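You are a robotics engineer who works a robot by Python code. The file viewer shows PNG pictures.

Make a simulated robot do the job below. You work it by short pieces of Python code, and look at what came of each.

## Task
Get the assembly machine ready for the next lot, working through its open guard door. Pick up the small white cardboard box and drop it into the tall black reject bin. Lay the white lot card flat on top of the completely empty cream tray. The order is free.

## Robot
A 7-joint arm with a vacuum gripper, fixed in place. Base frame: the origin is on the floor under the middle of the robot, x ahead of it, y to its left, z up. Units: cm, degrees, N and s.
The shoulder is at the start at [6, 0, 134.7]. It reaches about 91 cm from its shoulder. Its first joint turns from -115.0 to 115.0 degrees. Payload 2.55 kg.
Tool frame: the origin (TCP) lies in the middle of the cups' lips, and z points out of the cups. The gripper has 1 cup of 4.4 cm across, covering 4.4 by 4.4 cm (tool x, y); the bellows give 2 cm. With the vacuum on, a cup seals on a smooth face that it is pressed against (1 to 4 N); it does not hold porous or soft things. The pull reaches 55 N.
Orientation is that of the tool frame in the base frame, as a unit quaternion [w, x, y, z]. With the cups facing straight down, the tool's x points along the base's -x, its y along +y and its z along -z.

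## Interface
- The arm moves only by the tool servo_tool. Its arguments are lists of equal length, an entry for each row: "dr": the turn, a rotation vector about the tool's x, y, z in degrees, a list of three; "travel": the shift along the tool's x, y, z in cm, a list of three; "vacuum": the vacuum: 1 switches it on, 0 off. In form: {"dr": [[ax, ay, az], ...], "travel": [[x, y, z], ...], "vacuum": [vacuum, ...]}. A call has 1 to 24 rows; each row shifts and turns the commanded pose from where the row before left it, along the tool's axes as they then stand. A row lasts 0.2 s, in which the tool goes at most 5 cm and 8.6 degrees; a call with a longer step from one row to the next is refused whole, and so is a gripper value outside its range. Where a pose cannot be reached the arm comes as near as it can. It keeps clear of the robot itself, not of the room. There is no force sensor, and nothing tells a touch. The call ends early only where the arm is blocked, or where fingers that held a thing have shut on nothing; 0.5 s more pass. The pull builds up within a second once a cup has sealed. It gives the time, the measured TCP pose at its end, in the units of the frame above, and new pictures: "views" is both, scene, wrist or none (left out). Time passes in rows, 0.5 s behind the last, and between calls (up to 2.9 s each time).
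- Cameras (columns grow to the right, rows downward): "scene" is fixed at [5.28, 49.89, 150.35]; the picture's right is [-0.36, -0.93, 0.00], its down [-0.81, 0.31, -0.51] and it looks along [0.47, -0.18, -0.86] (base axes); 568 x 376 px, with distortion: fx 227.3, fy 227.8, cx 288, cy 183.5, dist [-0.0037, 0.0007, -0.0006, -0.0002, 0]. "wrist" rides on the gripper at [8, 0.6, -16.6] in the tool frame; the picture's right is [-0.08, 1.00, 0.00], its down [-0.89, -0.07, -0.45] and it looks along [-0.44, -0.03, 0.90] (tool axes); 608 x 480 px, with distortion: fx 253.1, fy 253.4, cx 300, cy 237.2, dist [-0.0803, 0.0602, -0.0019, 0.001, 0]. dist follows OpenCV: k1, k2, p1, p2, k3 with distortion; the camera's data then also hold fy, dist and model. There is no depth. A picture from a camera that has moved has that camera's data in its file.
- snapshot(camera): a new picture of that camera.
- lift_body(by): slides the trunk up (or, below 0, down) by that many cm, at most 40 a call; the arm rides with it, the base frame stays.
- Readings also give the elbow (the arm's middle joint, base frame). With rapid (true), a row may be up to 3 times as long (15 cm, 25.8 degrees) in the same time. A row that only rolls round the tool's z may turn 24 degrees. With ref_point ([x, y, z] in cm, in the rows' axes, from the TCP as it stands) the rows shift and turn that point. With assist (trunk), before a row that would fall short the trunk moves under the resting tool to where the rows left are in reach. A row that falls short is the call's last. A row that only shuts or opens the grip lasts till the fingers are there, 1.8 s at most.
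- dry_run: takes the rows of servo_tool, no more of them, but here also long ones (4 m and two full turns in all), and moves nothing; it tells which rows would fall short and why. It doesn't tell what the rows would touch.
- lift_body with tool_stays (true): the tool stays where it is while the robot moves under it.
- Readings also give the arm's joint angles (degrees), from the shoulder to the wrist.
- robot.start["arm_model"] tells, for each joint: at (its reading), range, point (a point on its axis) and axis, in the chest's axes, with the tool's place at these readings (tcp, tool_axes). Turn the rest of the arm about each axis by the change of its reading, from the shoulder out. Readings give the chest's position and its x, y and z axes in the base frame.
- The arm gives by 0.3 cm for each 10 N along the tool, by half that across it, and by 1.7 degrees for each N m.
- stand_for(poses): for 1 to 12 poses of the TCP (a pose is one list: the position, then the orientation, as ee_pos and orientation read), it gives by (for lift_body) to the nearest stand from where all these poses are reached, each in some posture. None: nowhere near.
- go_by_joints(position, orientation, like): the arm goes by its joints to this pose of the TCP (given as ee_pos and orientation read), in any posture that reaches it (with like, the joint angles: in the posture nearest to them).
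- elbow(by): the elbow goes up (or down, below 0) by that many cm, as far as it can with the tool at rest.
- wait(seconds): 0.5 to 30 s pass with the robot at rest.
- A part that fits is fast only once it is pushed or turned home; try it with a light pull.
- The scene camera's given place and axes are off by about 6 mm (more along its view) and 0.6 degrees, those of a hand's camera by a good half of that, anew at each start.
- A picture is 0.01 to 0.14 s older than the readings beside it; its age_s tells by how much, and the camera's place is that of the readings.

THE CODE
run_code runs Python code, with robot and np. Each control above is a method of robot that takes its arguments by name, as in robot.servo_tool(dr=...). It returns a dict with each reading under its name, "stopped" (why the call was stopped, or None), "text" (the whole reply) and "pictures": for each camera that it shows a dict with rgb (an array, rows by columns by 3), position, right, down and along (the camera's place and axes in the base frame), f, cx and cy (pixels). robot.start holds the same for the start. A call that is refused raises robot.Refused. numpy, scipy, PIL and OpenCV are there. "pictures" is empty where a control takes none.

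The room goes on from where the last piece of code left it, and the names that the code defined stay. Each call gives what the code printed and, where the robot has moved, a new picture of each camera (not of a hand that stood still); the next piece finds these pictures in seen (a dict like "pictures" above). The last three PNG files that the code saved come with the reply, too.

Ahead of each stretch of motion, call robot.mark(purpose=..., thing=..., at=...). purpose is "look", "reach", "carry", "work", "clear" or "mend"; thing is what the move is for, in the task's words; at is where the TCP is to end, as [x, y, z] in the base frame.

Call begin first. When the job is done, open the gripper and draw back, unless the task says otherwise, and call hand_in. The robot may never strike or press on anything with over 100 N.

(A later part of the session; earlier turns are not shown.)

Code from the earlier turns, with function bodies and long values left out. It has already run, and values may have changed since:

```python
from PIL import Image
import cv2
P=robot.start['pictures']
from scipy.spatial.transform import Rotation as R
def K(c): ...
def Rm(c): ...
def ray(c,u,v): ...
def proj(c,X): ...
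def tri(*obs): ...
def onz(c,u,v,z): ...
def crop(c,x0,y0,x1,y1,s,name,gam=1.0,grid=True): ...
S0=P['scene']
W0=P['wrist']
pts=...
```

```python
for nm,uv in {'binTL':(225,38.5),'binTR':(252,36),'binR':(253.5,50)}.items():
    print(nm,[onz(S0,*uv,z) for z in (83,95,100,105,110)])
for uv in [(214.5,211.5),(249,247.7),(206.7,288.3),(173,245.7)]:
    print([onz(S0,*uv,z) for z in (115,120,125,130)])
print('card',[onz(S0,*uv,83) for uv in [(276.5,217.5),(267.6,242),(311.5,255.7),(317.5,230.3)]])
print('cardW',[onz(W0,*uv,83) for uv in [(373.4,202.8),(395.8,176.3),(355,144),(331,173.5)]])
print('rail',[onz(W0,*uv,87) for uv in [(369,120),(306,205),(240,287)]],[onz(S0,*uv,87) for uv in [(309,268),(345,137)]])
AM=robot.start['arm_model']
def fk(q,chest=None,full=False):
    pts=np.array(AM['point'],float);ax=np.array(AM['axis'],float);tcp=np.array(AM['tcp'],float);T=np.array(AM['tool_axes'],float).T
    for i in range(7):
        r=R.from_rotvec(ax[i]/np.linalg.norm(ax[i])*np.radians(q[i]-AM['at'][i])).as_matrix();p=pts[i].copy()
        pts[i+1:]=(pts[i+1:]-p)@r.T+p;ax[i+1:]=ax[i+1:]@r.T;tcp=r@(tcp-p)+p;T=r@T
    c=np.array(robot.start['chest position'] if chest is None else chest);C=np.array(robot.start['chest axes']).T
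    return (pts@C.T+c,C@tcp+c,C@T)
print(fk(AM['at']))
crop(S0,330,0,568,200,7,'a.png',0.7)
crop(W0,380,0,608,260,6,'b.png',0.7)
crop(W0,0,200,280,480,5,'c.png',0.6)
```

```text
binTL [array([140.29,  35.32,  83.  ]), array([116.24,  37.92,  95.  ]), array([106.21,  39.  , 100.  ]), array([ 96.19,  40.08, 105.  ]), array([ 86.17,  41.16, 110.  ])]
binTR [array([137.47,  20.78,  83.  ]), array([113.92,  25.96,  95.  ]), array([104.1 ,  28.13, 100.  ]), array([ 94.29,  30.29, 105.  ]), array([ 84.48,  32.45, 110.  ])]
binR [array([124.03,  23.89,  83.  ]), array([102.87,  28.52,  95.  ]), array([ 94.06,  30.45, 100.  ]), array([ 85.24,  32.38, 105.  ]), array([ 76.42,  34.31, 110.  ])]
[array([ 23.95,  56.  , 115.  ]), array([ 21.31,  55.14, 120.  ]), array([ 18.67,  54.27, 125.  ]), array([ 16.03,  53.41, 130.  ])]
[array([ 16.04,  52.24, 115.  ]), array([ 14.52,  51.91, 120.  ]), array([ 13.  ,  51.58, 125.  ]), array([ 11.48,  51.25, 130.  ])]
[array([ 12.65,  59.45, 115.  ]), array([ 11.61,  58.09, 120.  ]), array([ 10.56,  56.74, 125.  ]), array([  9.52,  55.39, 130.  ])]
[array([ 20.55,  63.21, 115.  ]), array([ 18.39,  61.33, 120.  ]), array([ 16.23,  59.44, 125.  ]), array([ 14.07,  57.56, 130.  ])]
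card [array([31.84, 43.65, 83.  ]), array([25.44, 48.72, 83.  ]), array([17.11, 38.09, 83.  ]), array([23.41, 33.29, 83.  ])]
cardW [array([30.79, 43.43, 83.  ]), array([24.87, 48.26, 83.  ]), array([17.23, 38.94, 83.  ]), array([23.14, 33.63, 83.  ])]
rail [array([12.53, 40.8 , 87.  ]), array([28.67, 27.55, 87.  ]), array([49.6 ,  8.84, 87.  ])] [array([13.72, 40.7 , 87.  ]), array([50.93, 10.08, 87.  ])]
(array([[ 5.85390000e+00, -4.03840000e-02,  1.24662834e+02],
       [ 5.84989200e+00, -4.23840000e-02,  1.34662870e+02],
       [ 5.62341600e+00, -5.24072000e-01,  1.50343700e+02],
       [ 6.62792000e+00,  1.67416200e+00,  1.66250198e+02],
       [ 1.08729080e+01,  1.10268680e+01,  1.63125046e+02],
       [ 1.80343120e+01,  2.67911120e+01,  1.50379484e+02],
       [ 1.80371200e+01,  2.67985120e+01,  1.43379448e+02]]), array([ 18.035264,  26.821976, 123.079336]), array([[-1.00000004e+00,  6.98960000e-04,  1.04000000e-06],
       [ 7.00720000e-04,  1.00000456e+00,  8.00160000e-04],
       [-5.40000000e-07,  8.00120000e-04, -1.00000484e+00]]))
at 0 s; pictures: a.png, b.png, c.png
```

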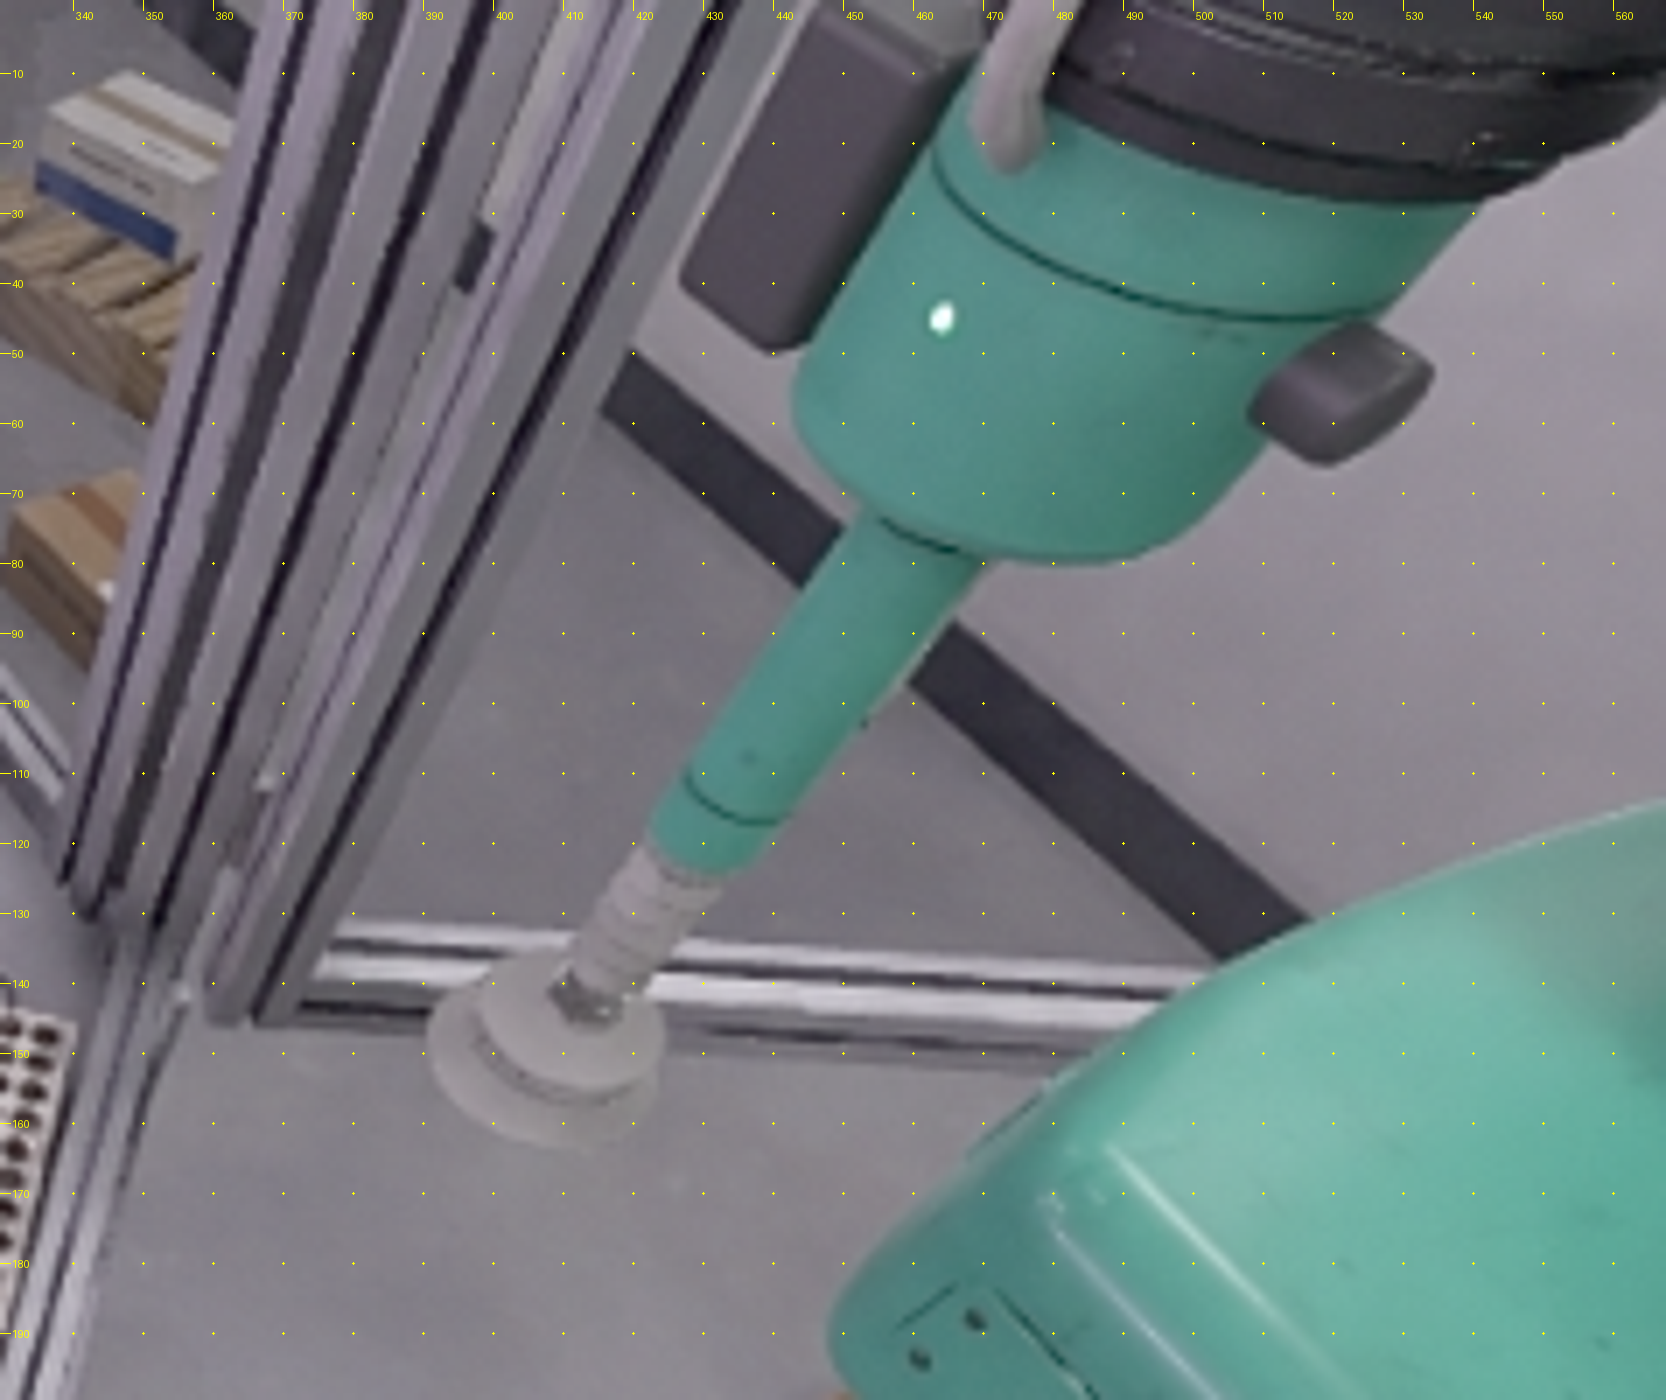

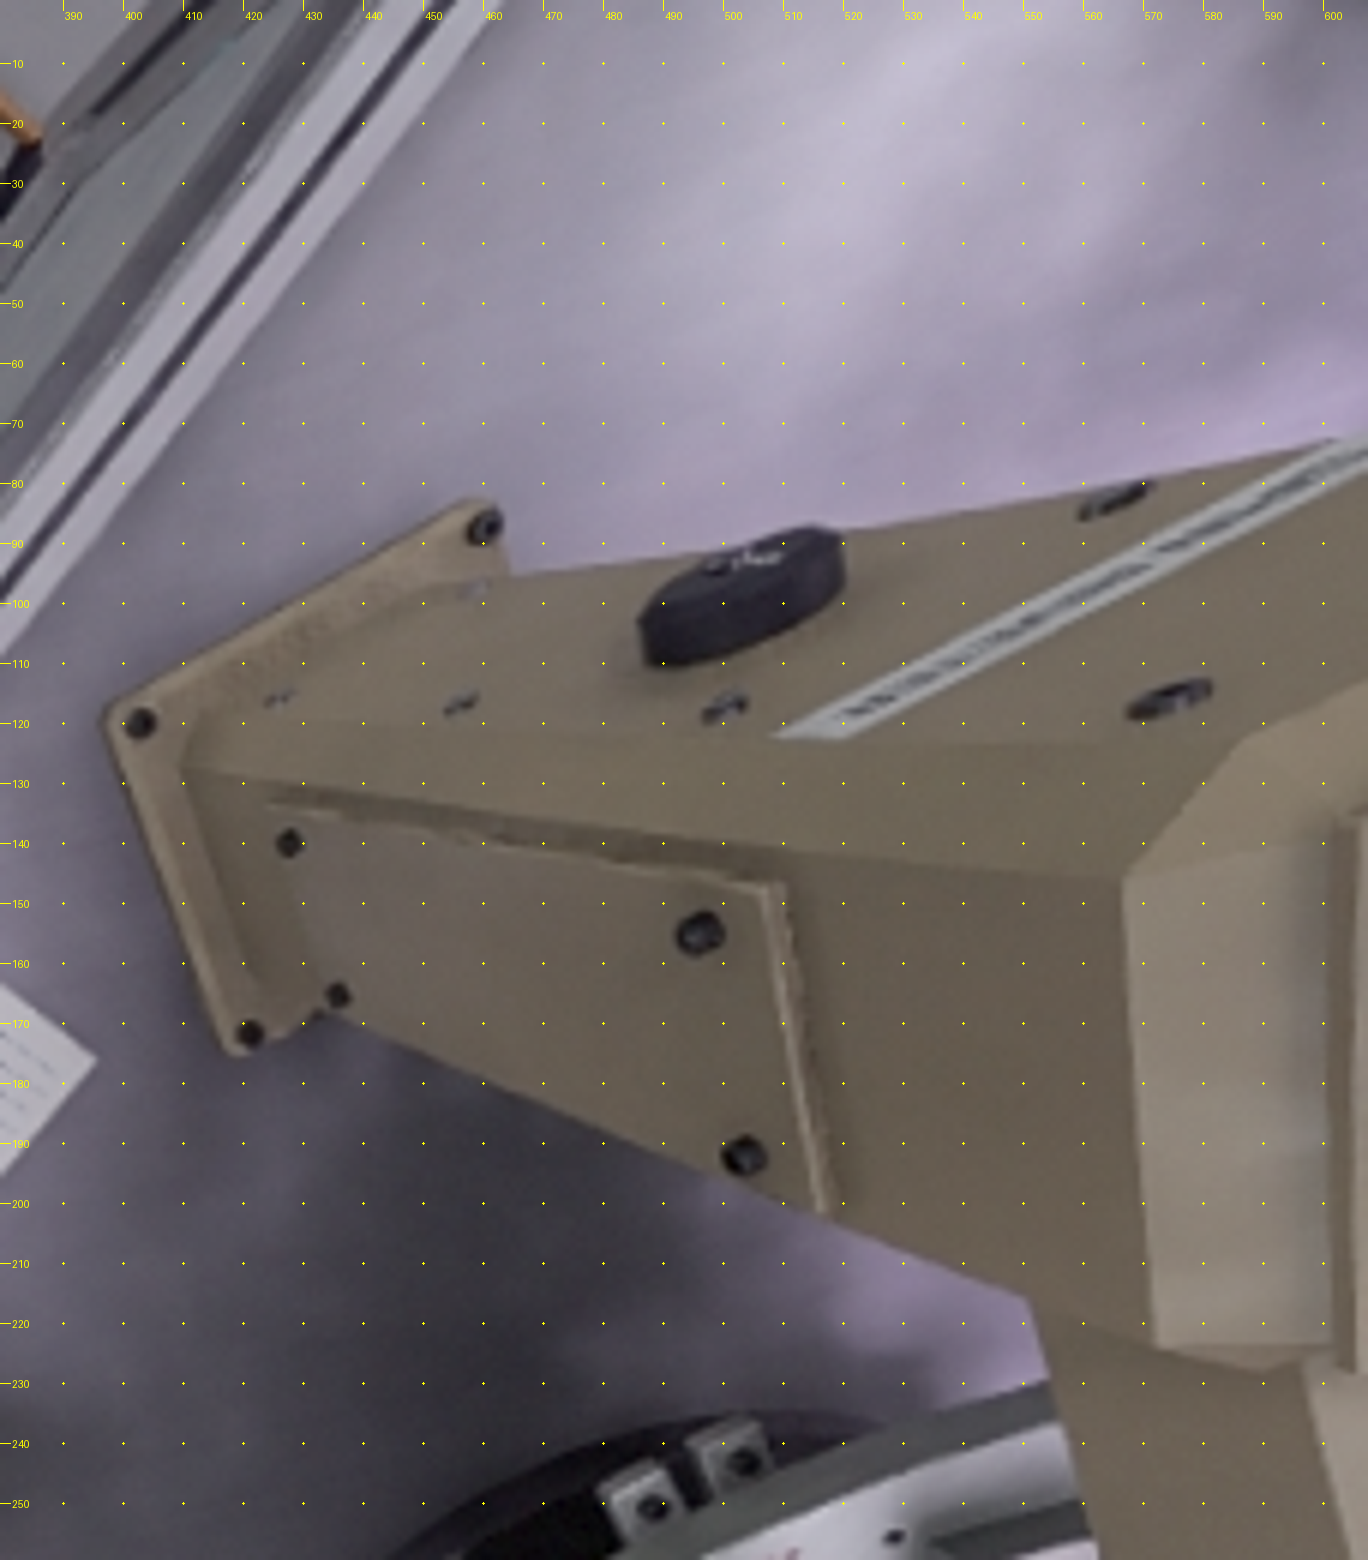

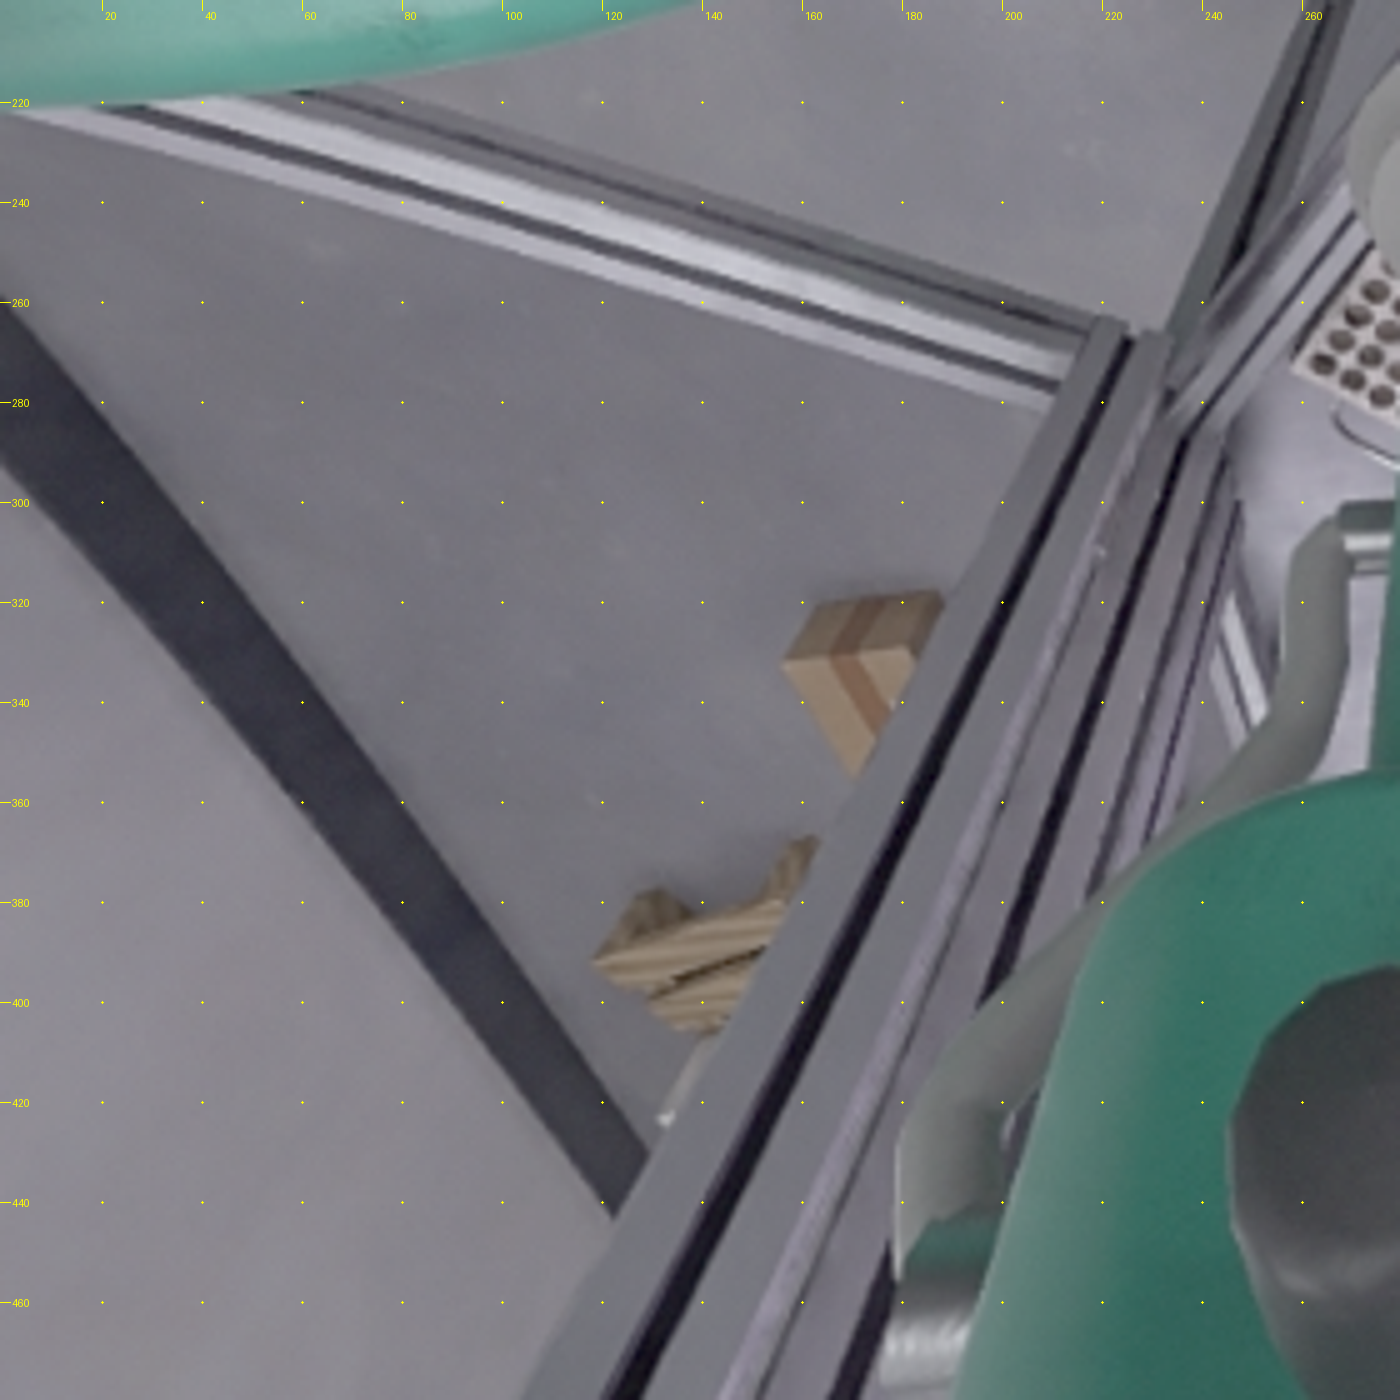

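```python
from scipy.spatial.transform import Slerp
from scipy.interpolate import PchipInterpolator
def q2R(q): return R.from_quat([q[1],q[2],q[3],q[0]])
def R2q(r): x=r.as_quat(); return [x[3],x[0],x[1],x[2]]
DOWN=R.from_matrix(np.diag([-1.,1,-1]))
def yawR(a): return R.from_euler('z',a,degrees=True)*DOWN
state={'r':robot.start}
def cur(): return np.array(state['r']['ee_pos'],float),q2R(state['r']['orientation'])
def path(wps,v=4.0,w=7.5,start=None,ease=True):
    p0,r0=start or cur()
    Ps=np.array([p0]+[np.array(p,float) for p,_ in wps]);Rs=R.concatenate([r0]+[r for _,r in wps])
    seg=[max(np.linalg.norm(Ps[i+1]-Ps[i])/v,np.degrees((Rs[i].inv()*Rs[i+1]).magnitude())/w,1e-3) for i in range(len(wps))]
    t=np.r_[0,np.cumsum(seg)];f=PchipInterpolator(t,Ps);sl=Slerp(t,Rs)
    n=int(np.ceil(t[-1]))+(1 if ease else 0)
    while True:
        wt=np.ones(n)
        if ease and n>=3: wt[0]=wt[-1]=0.5
        s=np.clip(np.r_[0,np.cumsum(wt)]/wt.sum()*t[-1],0,t[-1])
        pp=f(s);rr=sl(s)
        tr=[rr[i].inv().apply(pp[i+1]-pp[i]) for i in range(n)];dr=[(rr[i].inv()*rr[i+1]).as_rotvec(degrees=True) for i in range(n)]
        if max(map(np.linalg.norm,tr))<4.95 and max(map(np.linalg.norm,dr))<8.5: break
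        n+=1
    return [list(map(float,x)) for x in dr],[list(map(float,x)) for x in tr],pp,rr
def show(r): print({k:r[k] for k in ('stopped','time_s','ee_pos','orientation','joint angles','elbow','chest position') if k in r})
def dry(wps,**k):
    dr,tr,_,_=path(wps,**k);r=robot.dry_run(dr=dr,travel=tr,vacuum=[0]*len(dr));print(len(dr),r['text']);return r
def go(wps,vac,views='both',**k):
    dr,tr,_,_=path(wps,**k)
    r=robot.servo_tool(dr=dr,travel=tr,vacuum=[vac]*len(dr),views=views);state['r']=r;show(r);return r
dry([([24,37,117],yawR(40)),([24,40,95],yawR(45)),([24,40,82],yawR(45))])
robot.mark(purpose='reach',thing='white lot card',at=[24,40,83])
r1=go([([23.5,36.5,117],yawR(40))],0)
W1=r1['pictures']['wrist'];S1=r1['pictures']['scene']
crop(W1,0,0,608,480,3,'a.png',0.7)
```

```text
16 every row is in reach
{'stopped': None, 'time_s': 1.9, 'ee_pos': [23.59, 36.42, 116.98], 'orientation': [0.0, -0.339, 0.941, -0.002], 'joint angles': [-64.0, 20.3, 0.6, 111.1, 0.0, 48.1, 24.4], 'elbow': [12.43, 13.01, 162.87], 'chest position': [-0.05, 0.38, 134.65]}
at 2 s; pictures: scene, wrist, a.png
```

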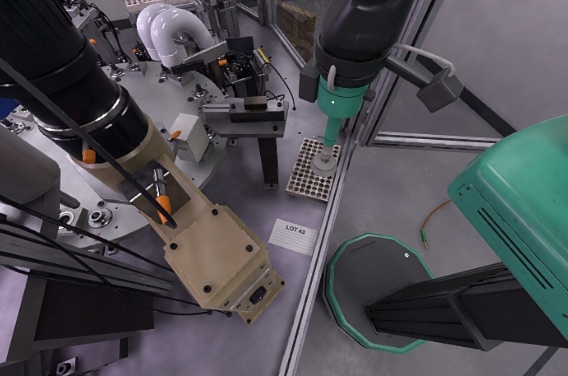

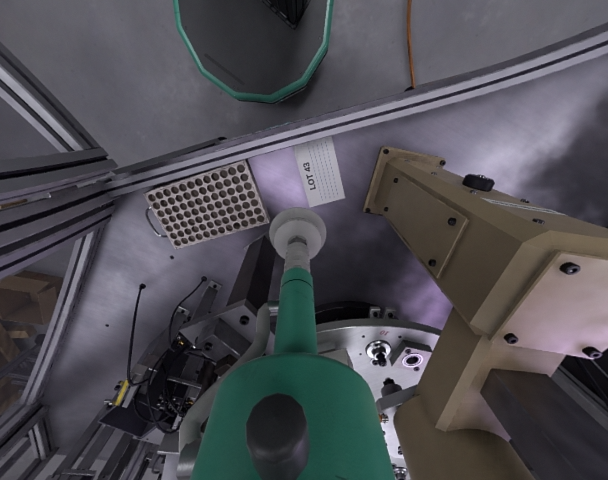

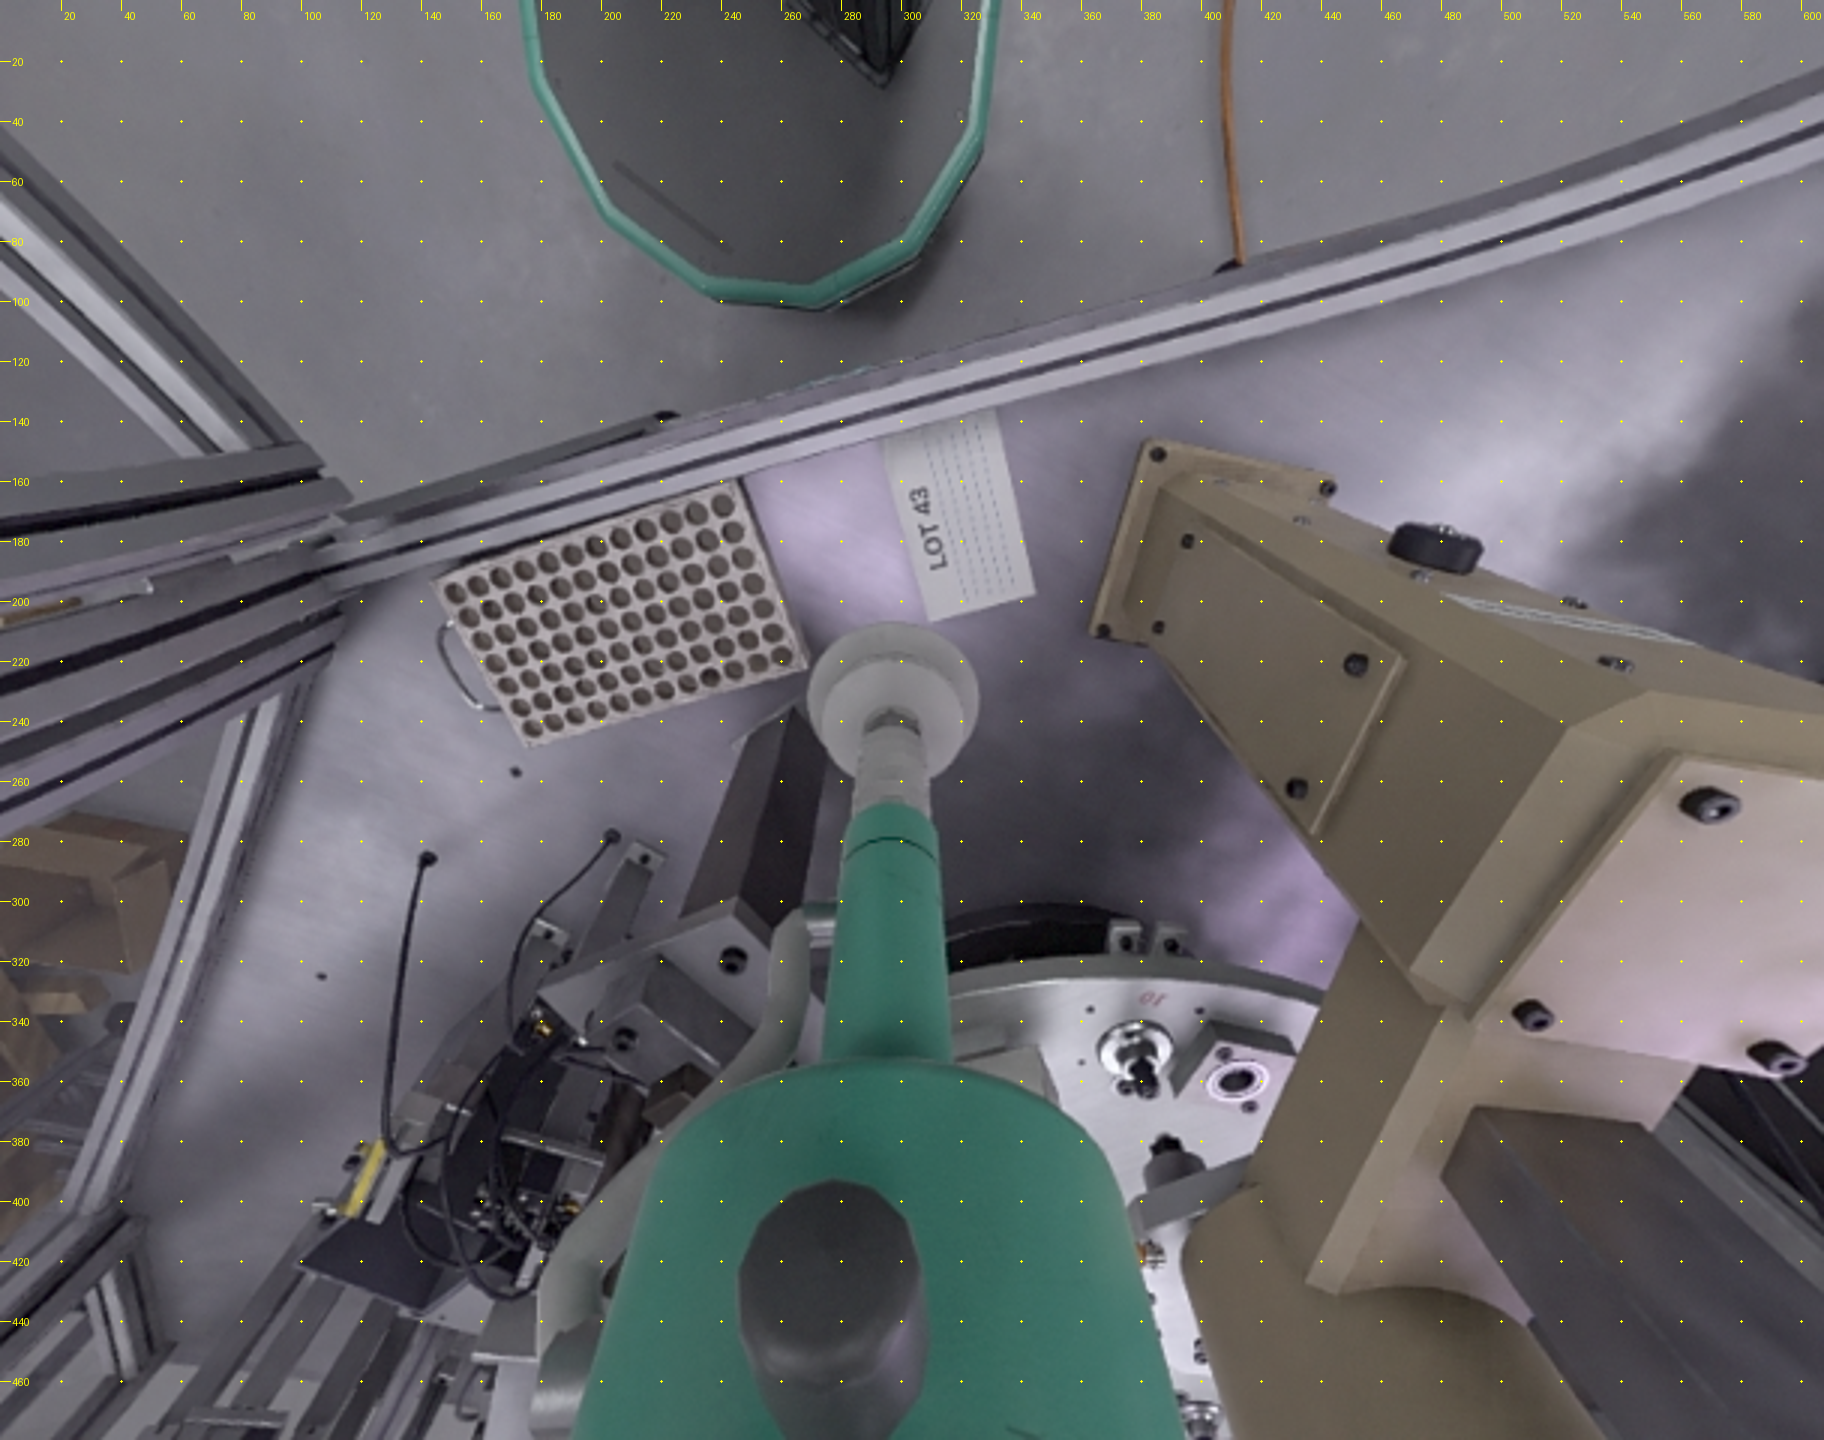

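```python
crop(W1,80,300,260,460,9,'a.png',0.5)
crop(W1,130,125,350,300,8,'b.png',0.8)
crop(S1,200,20,300,120,14,'c.png',0.5)
print(tri((S0,225,38.5),(W1,139,437.5)),tri((S0,252,36),(W1,98,420.5)))
```

```text
(array([100.5 ,  40.07, 101.5 ]), [1.31, 1.31]) (array([ 99.55,  29.59, 100.92]), [1.38, 1.38])
at 2 s; pictures: a.png, b.png, c.png
```

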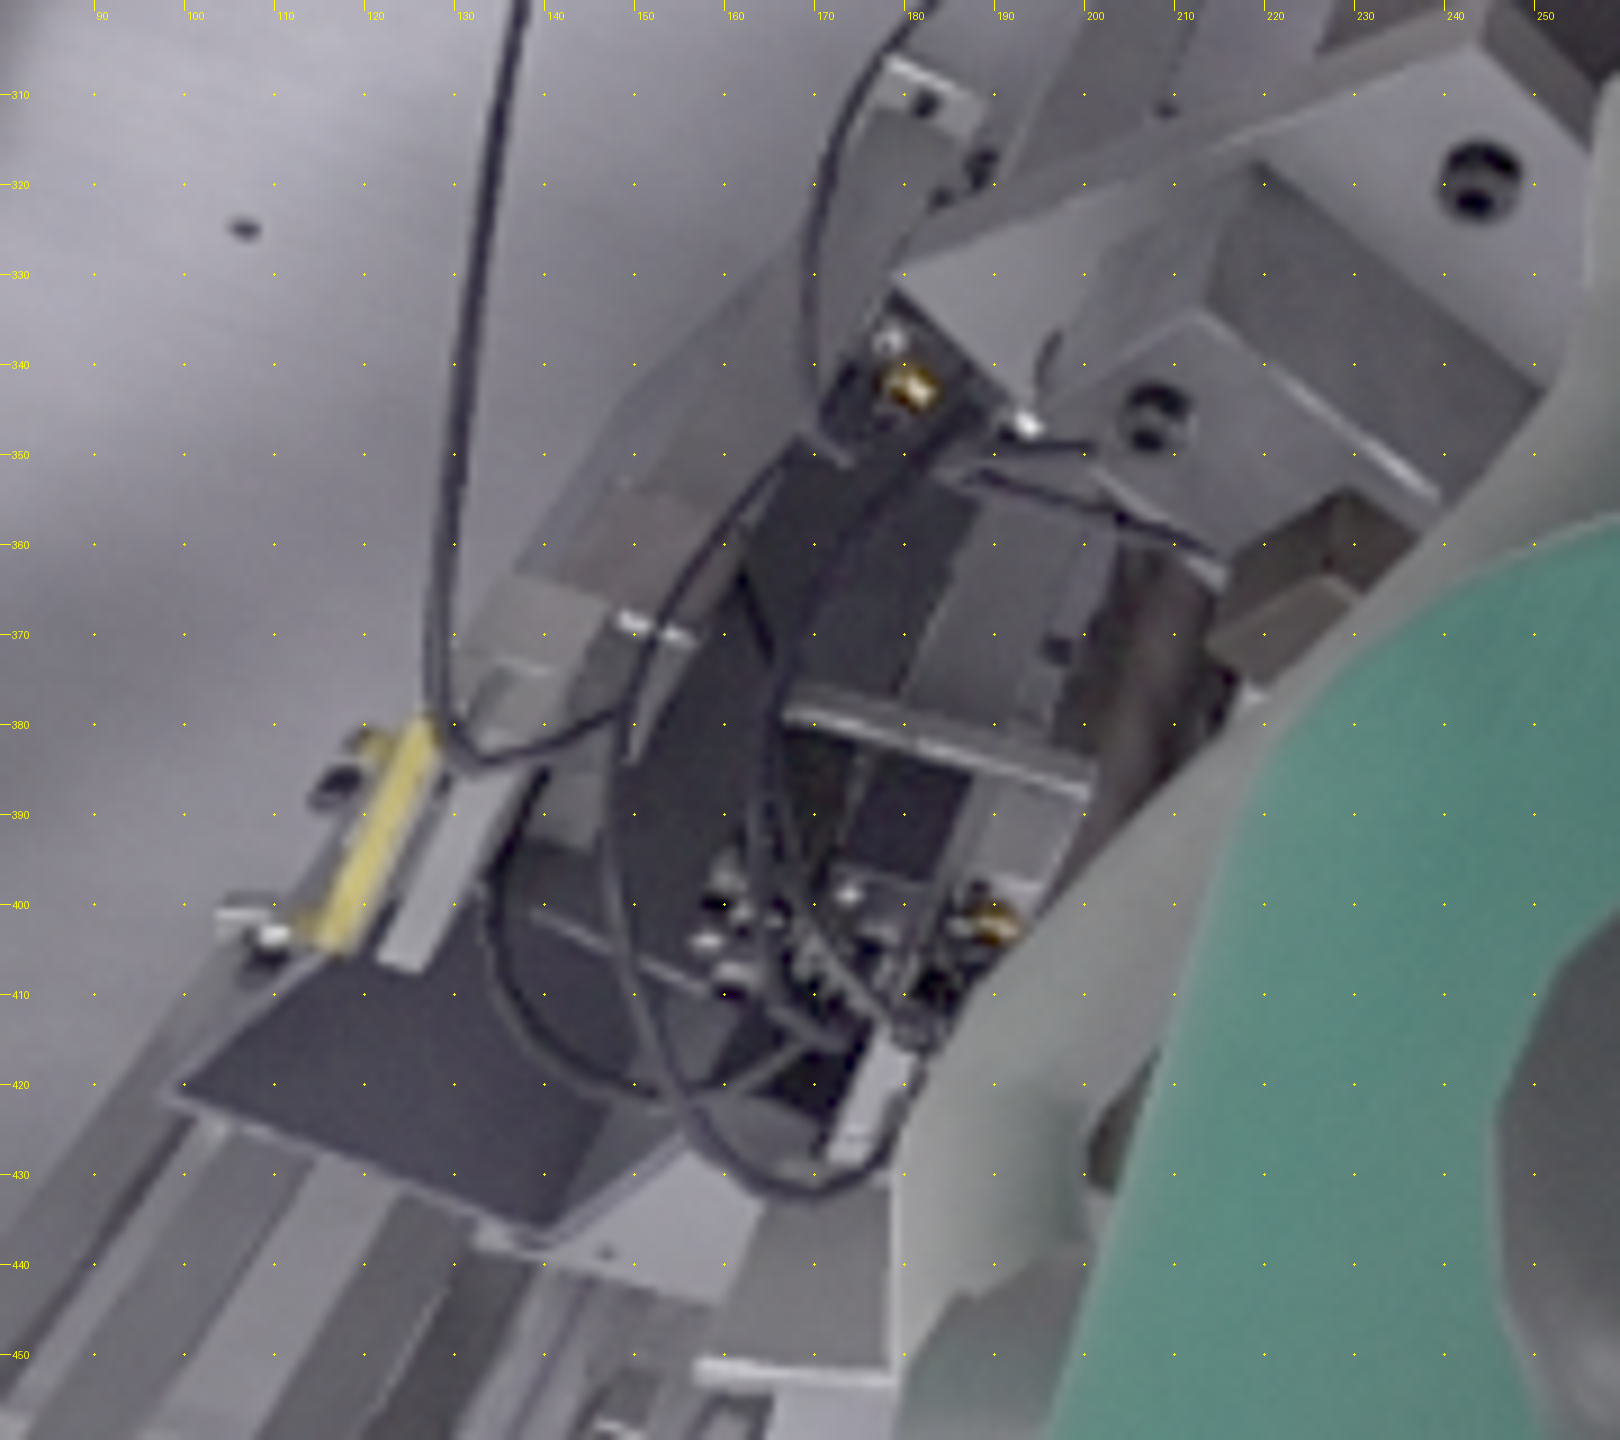

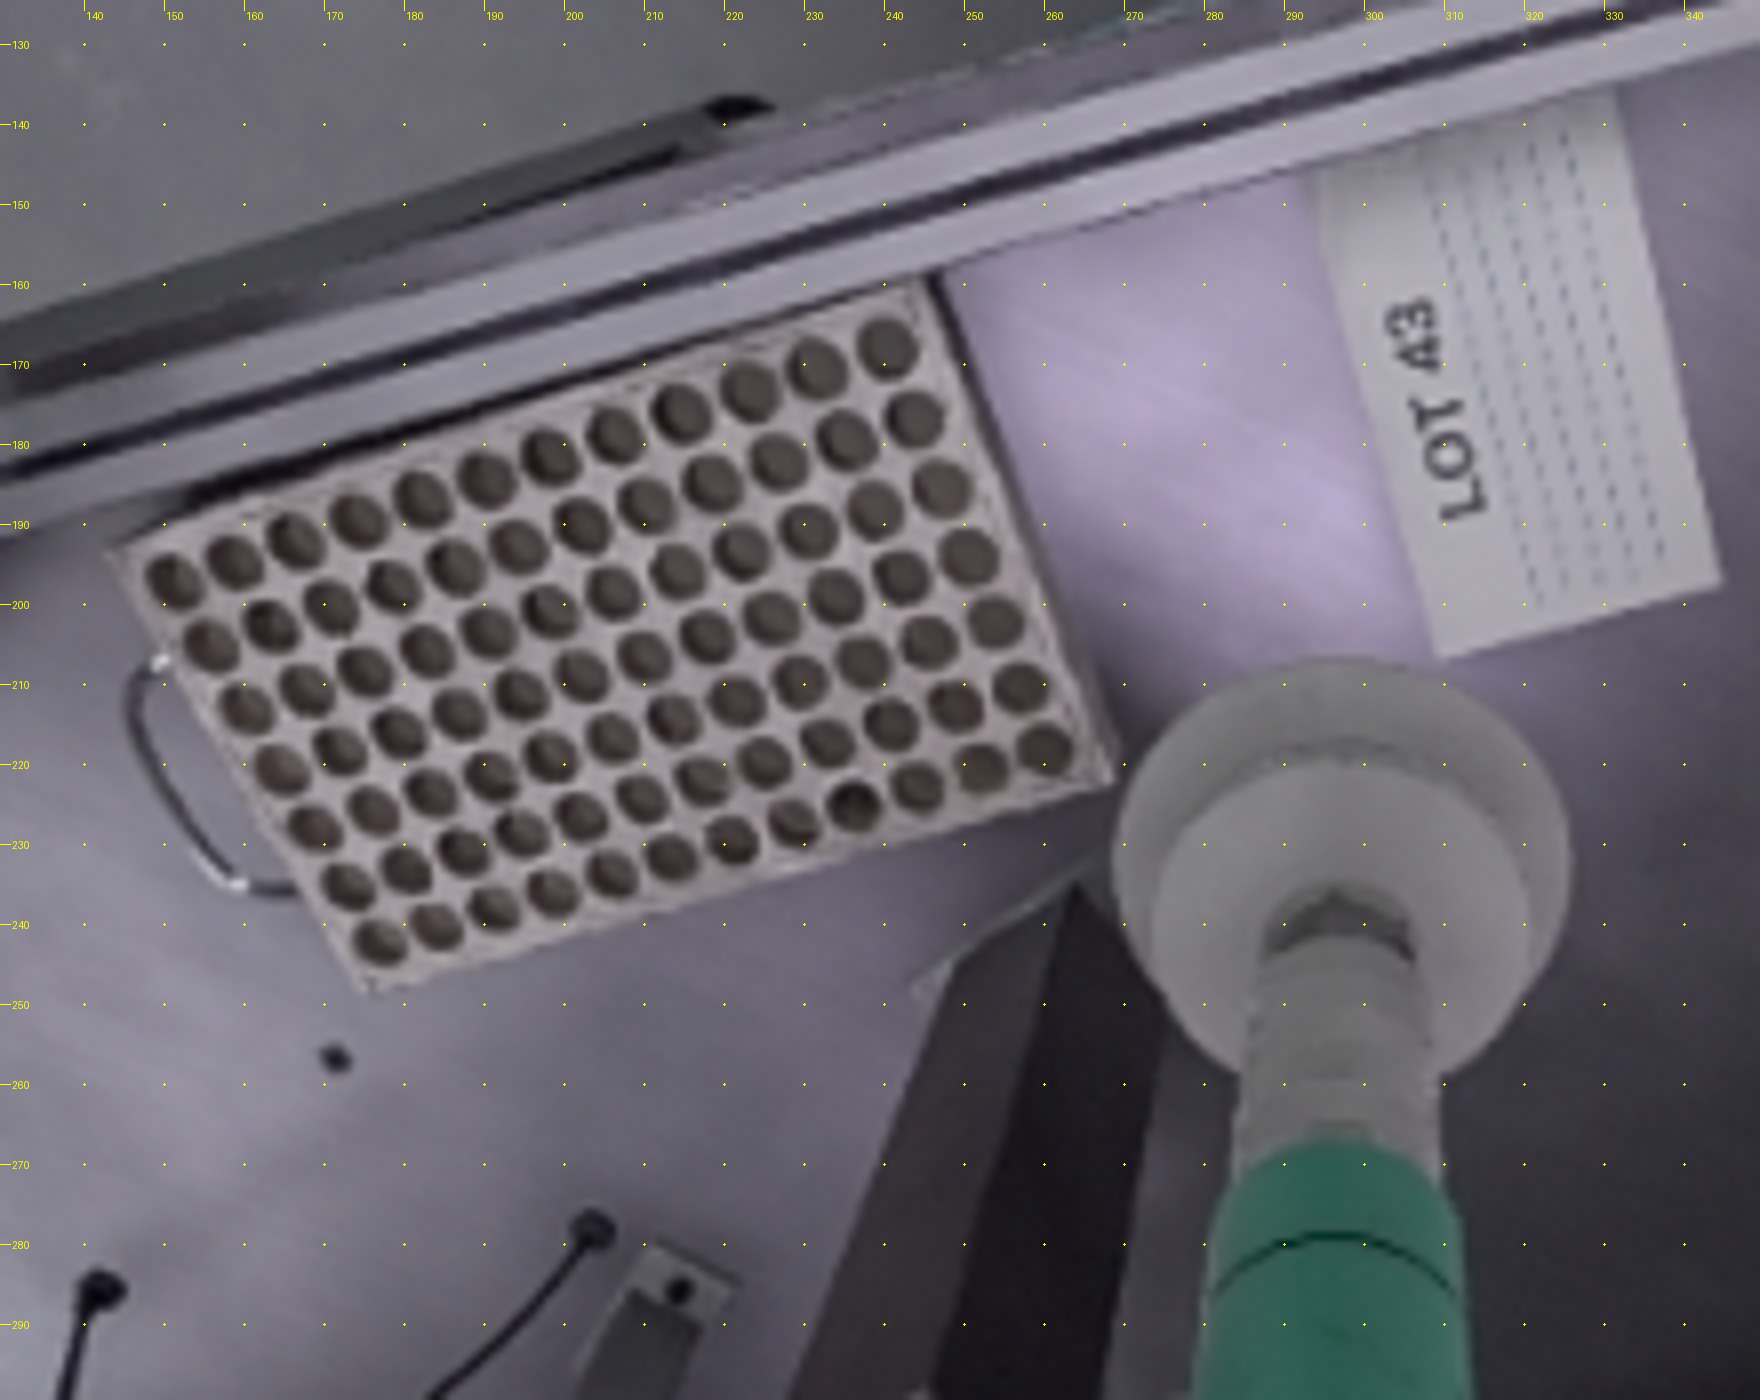

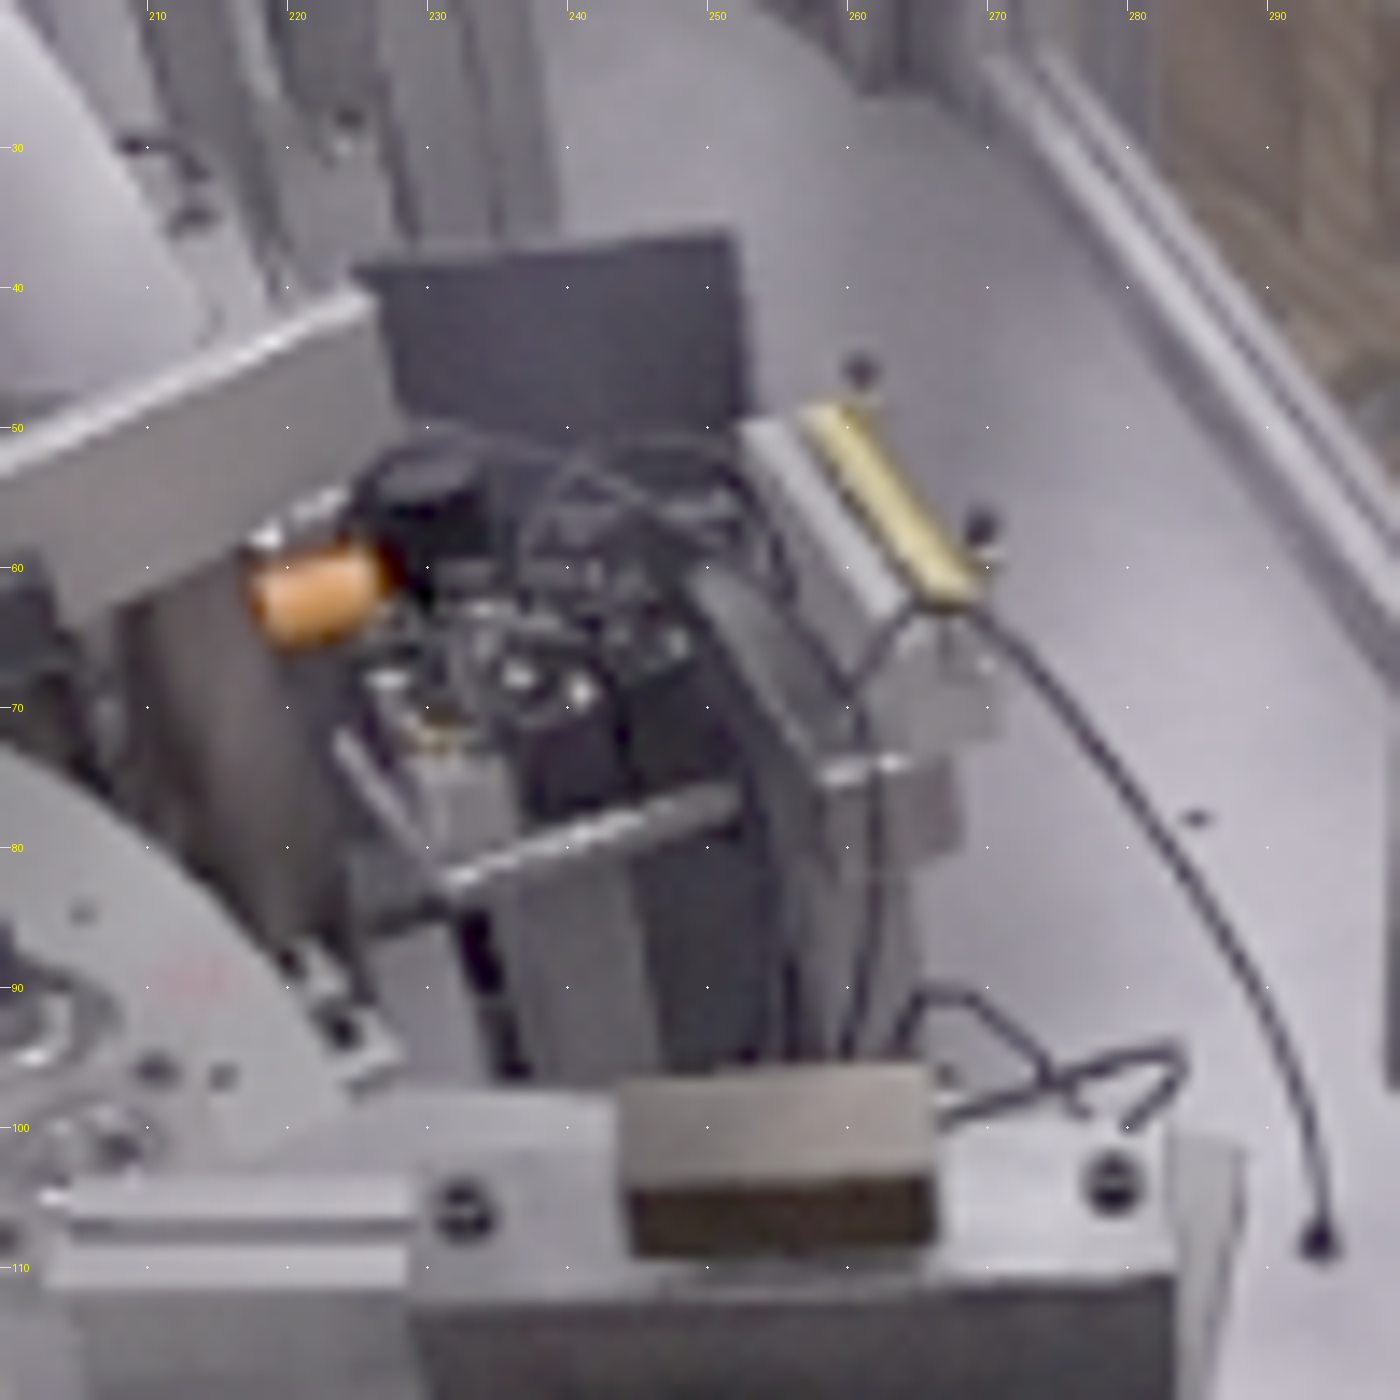

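```python
crop(W1,340,130,608,400,6,'a.png',0.8)
crop(S1,280,20,480,200,8,'b.png',0.6)
crop(S1,130,170,300,340,8,'c.png',0.8)
```

```text
at 2 s; pictures: a.png, b.png, c.png
```

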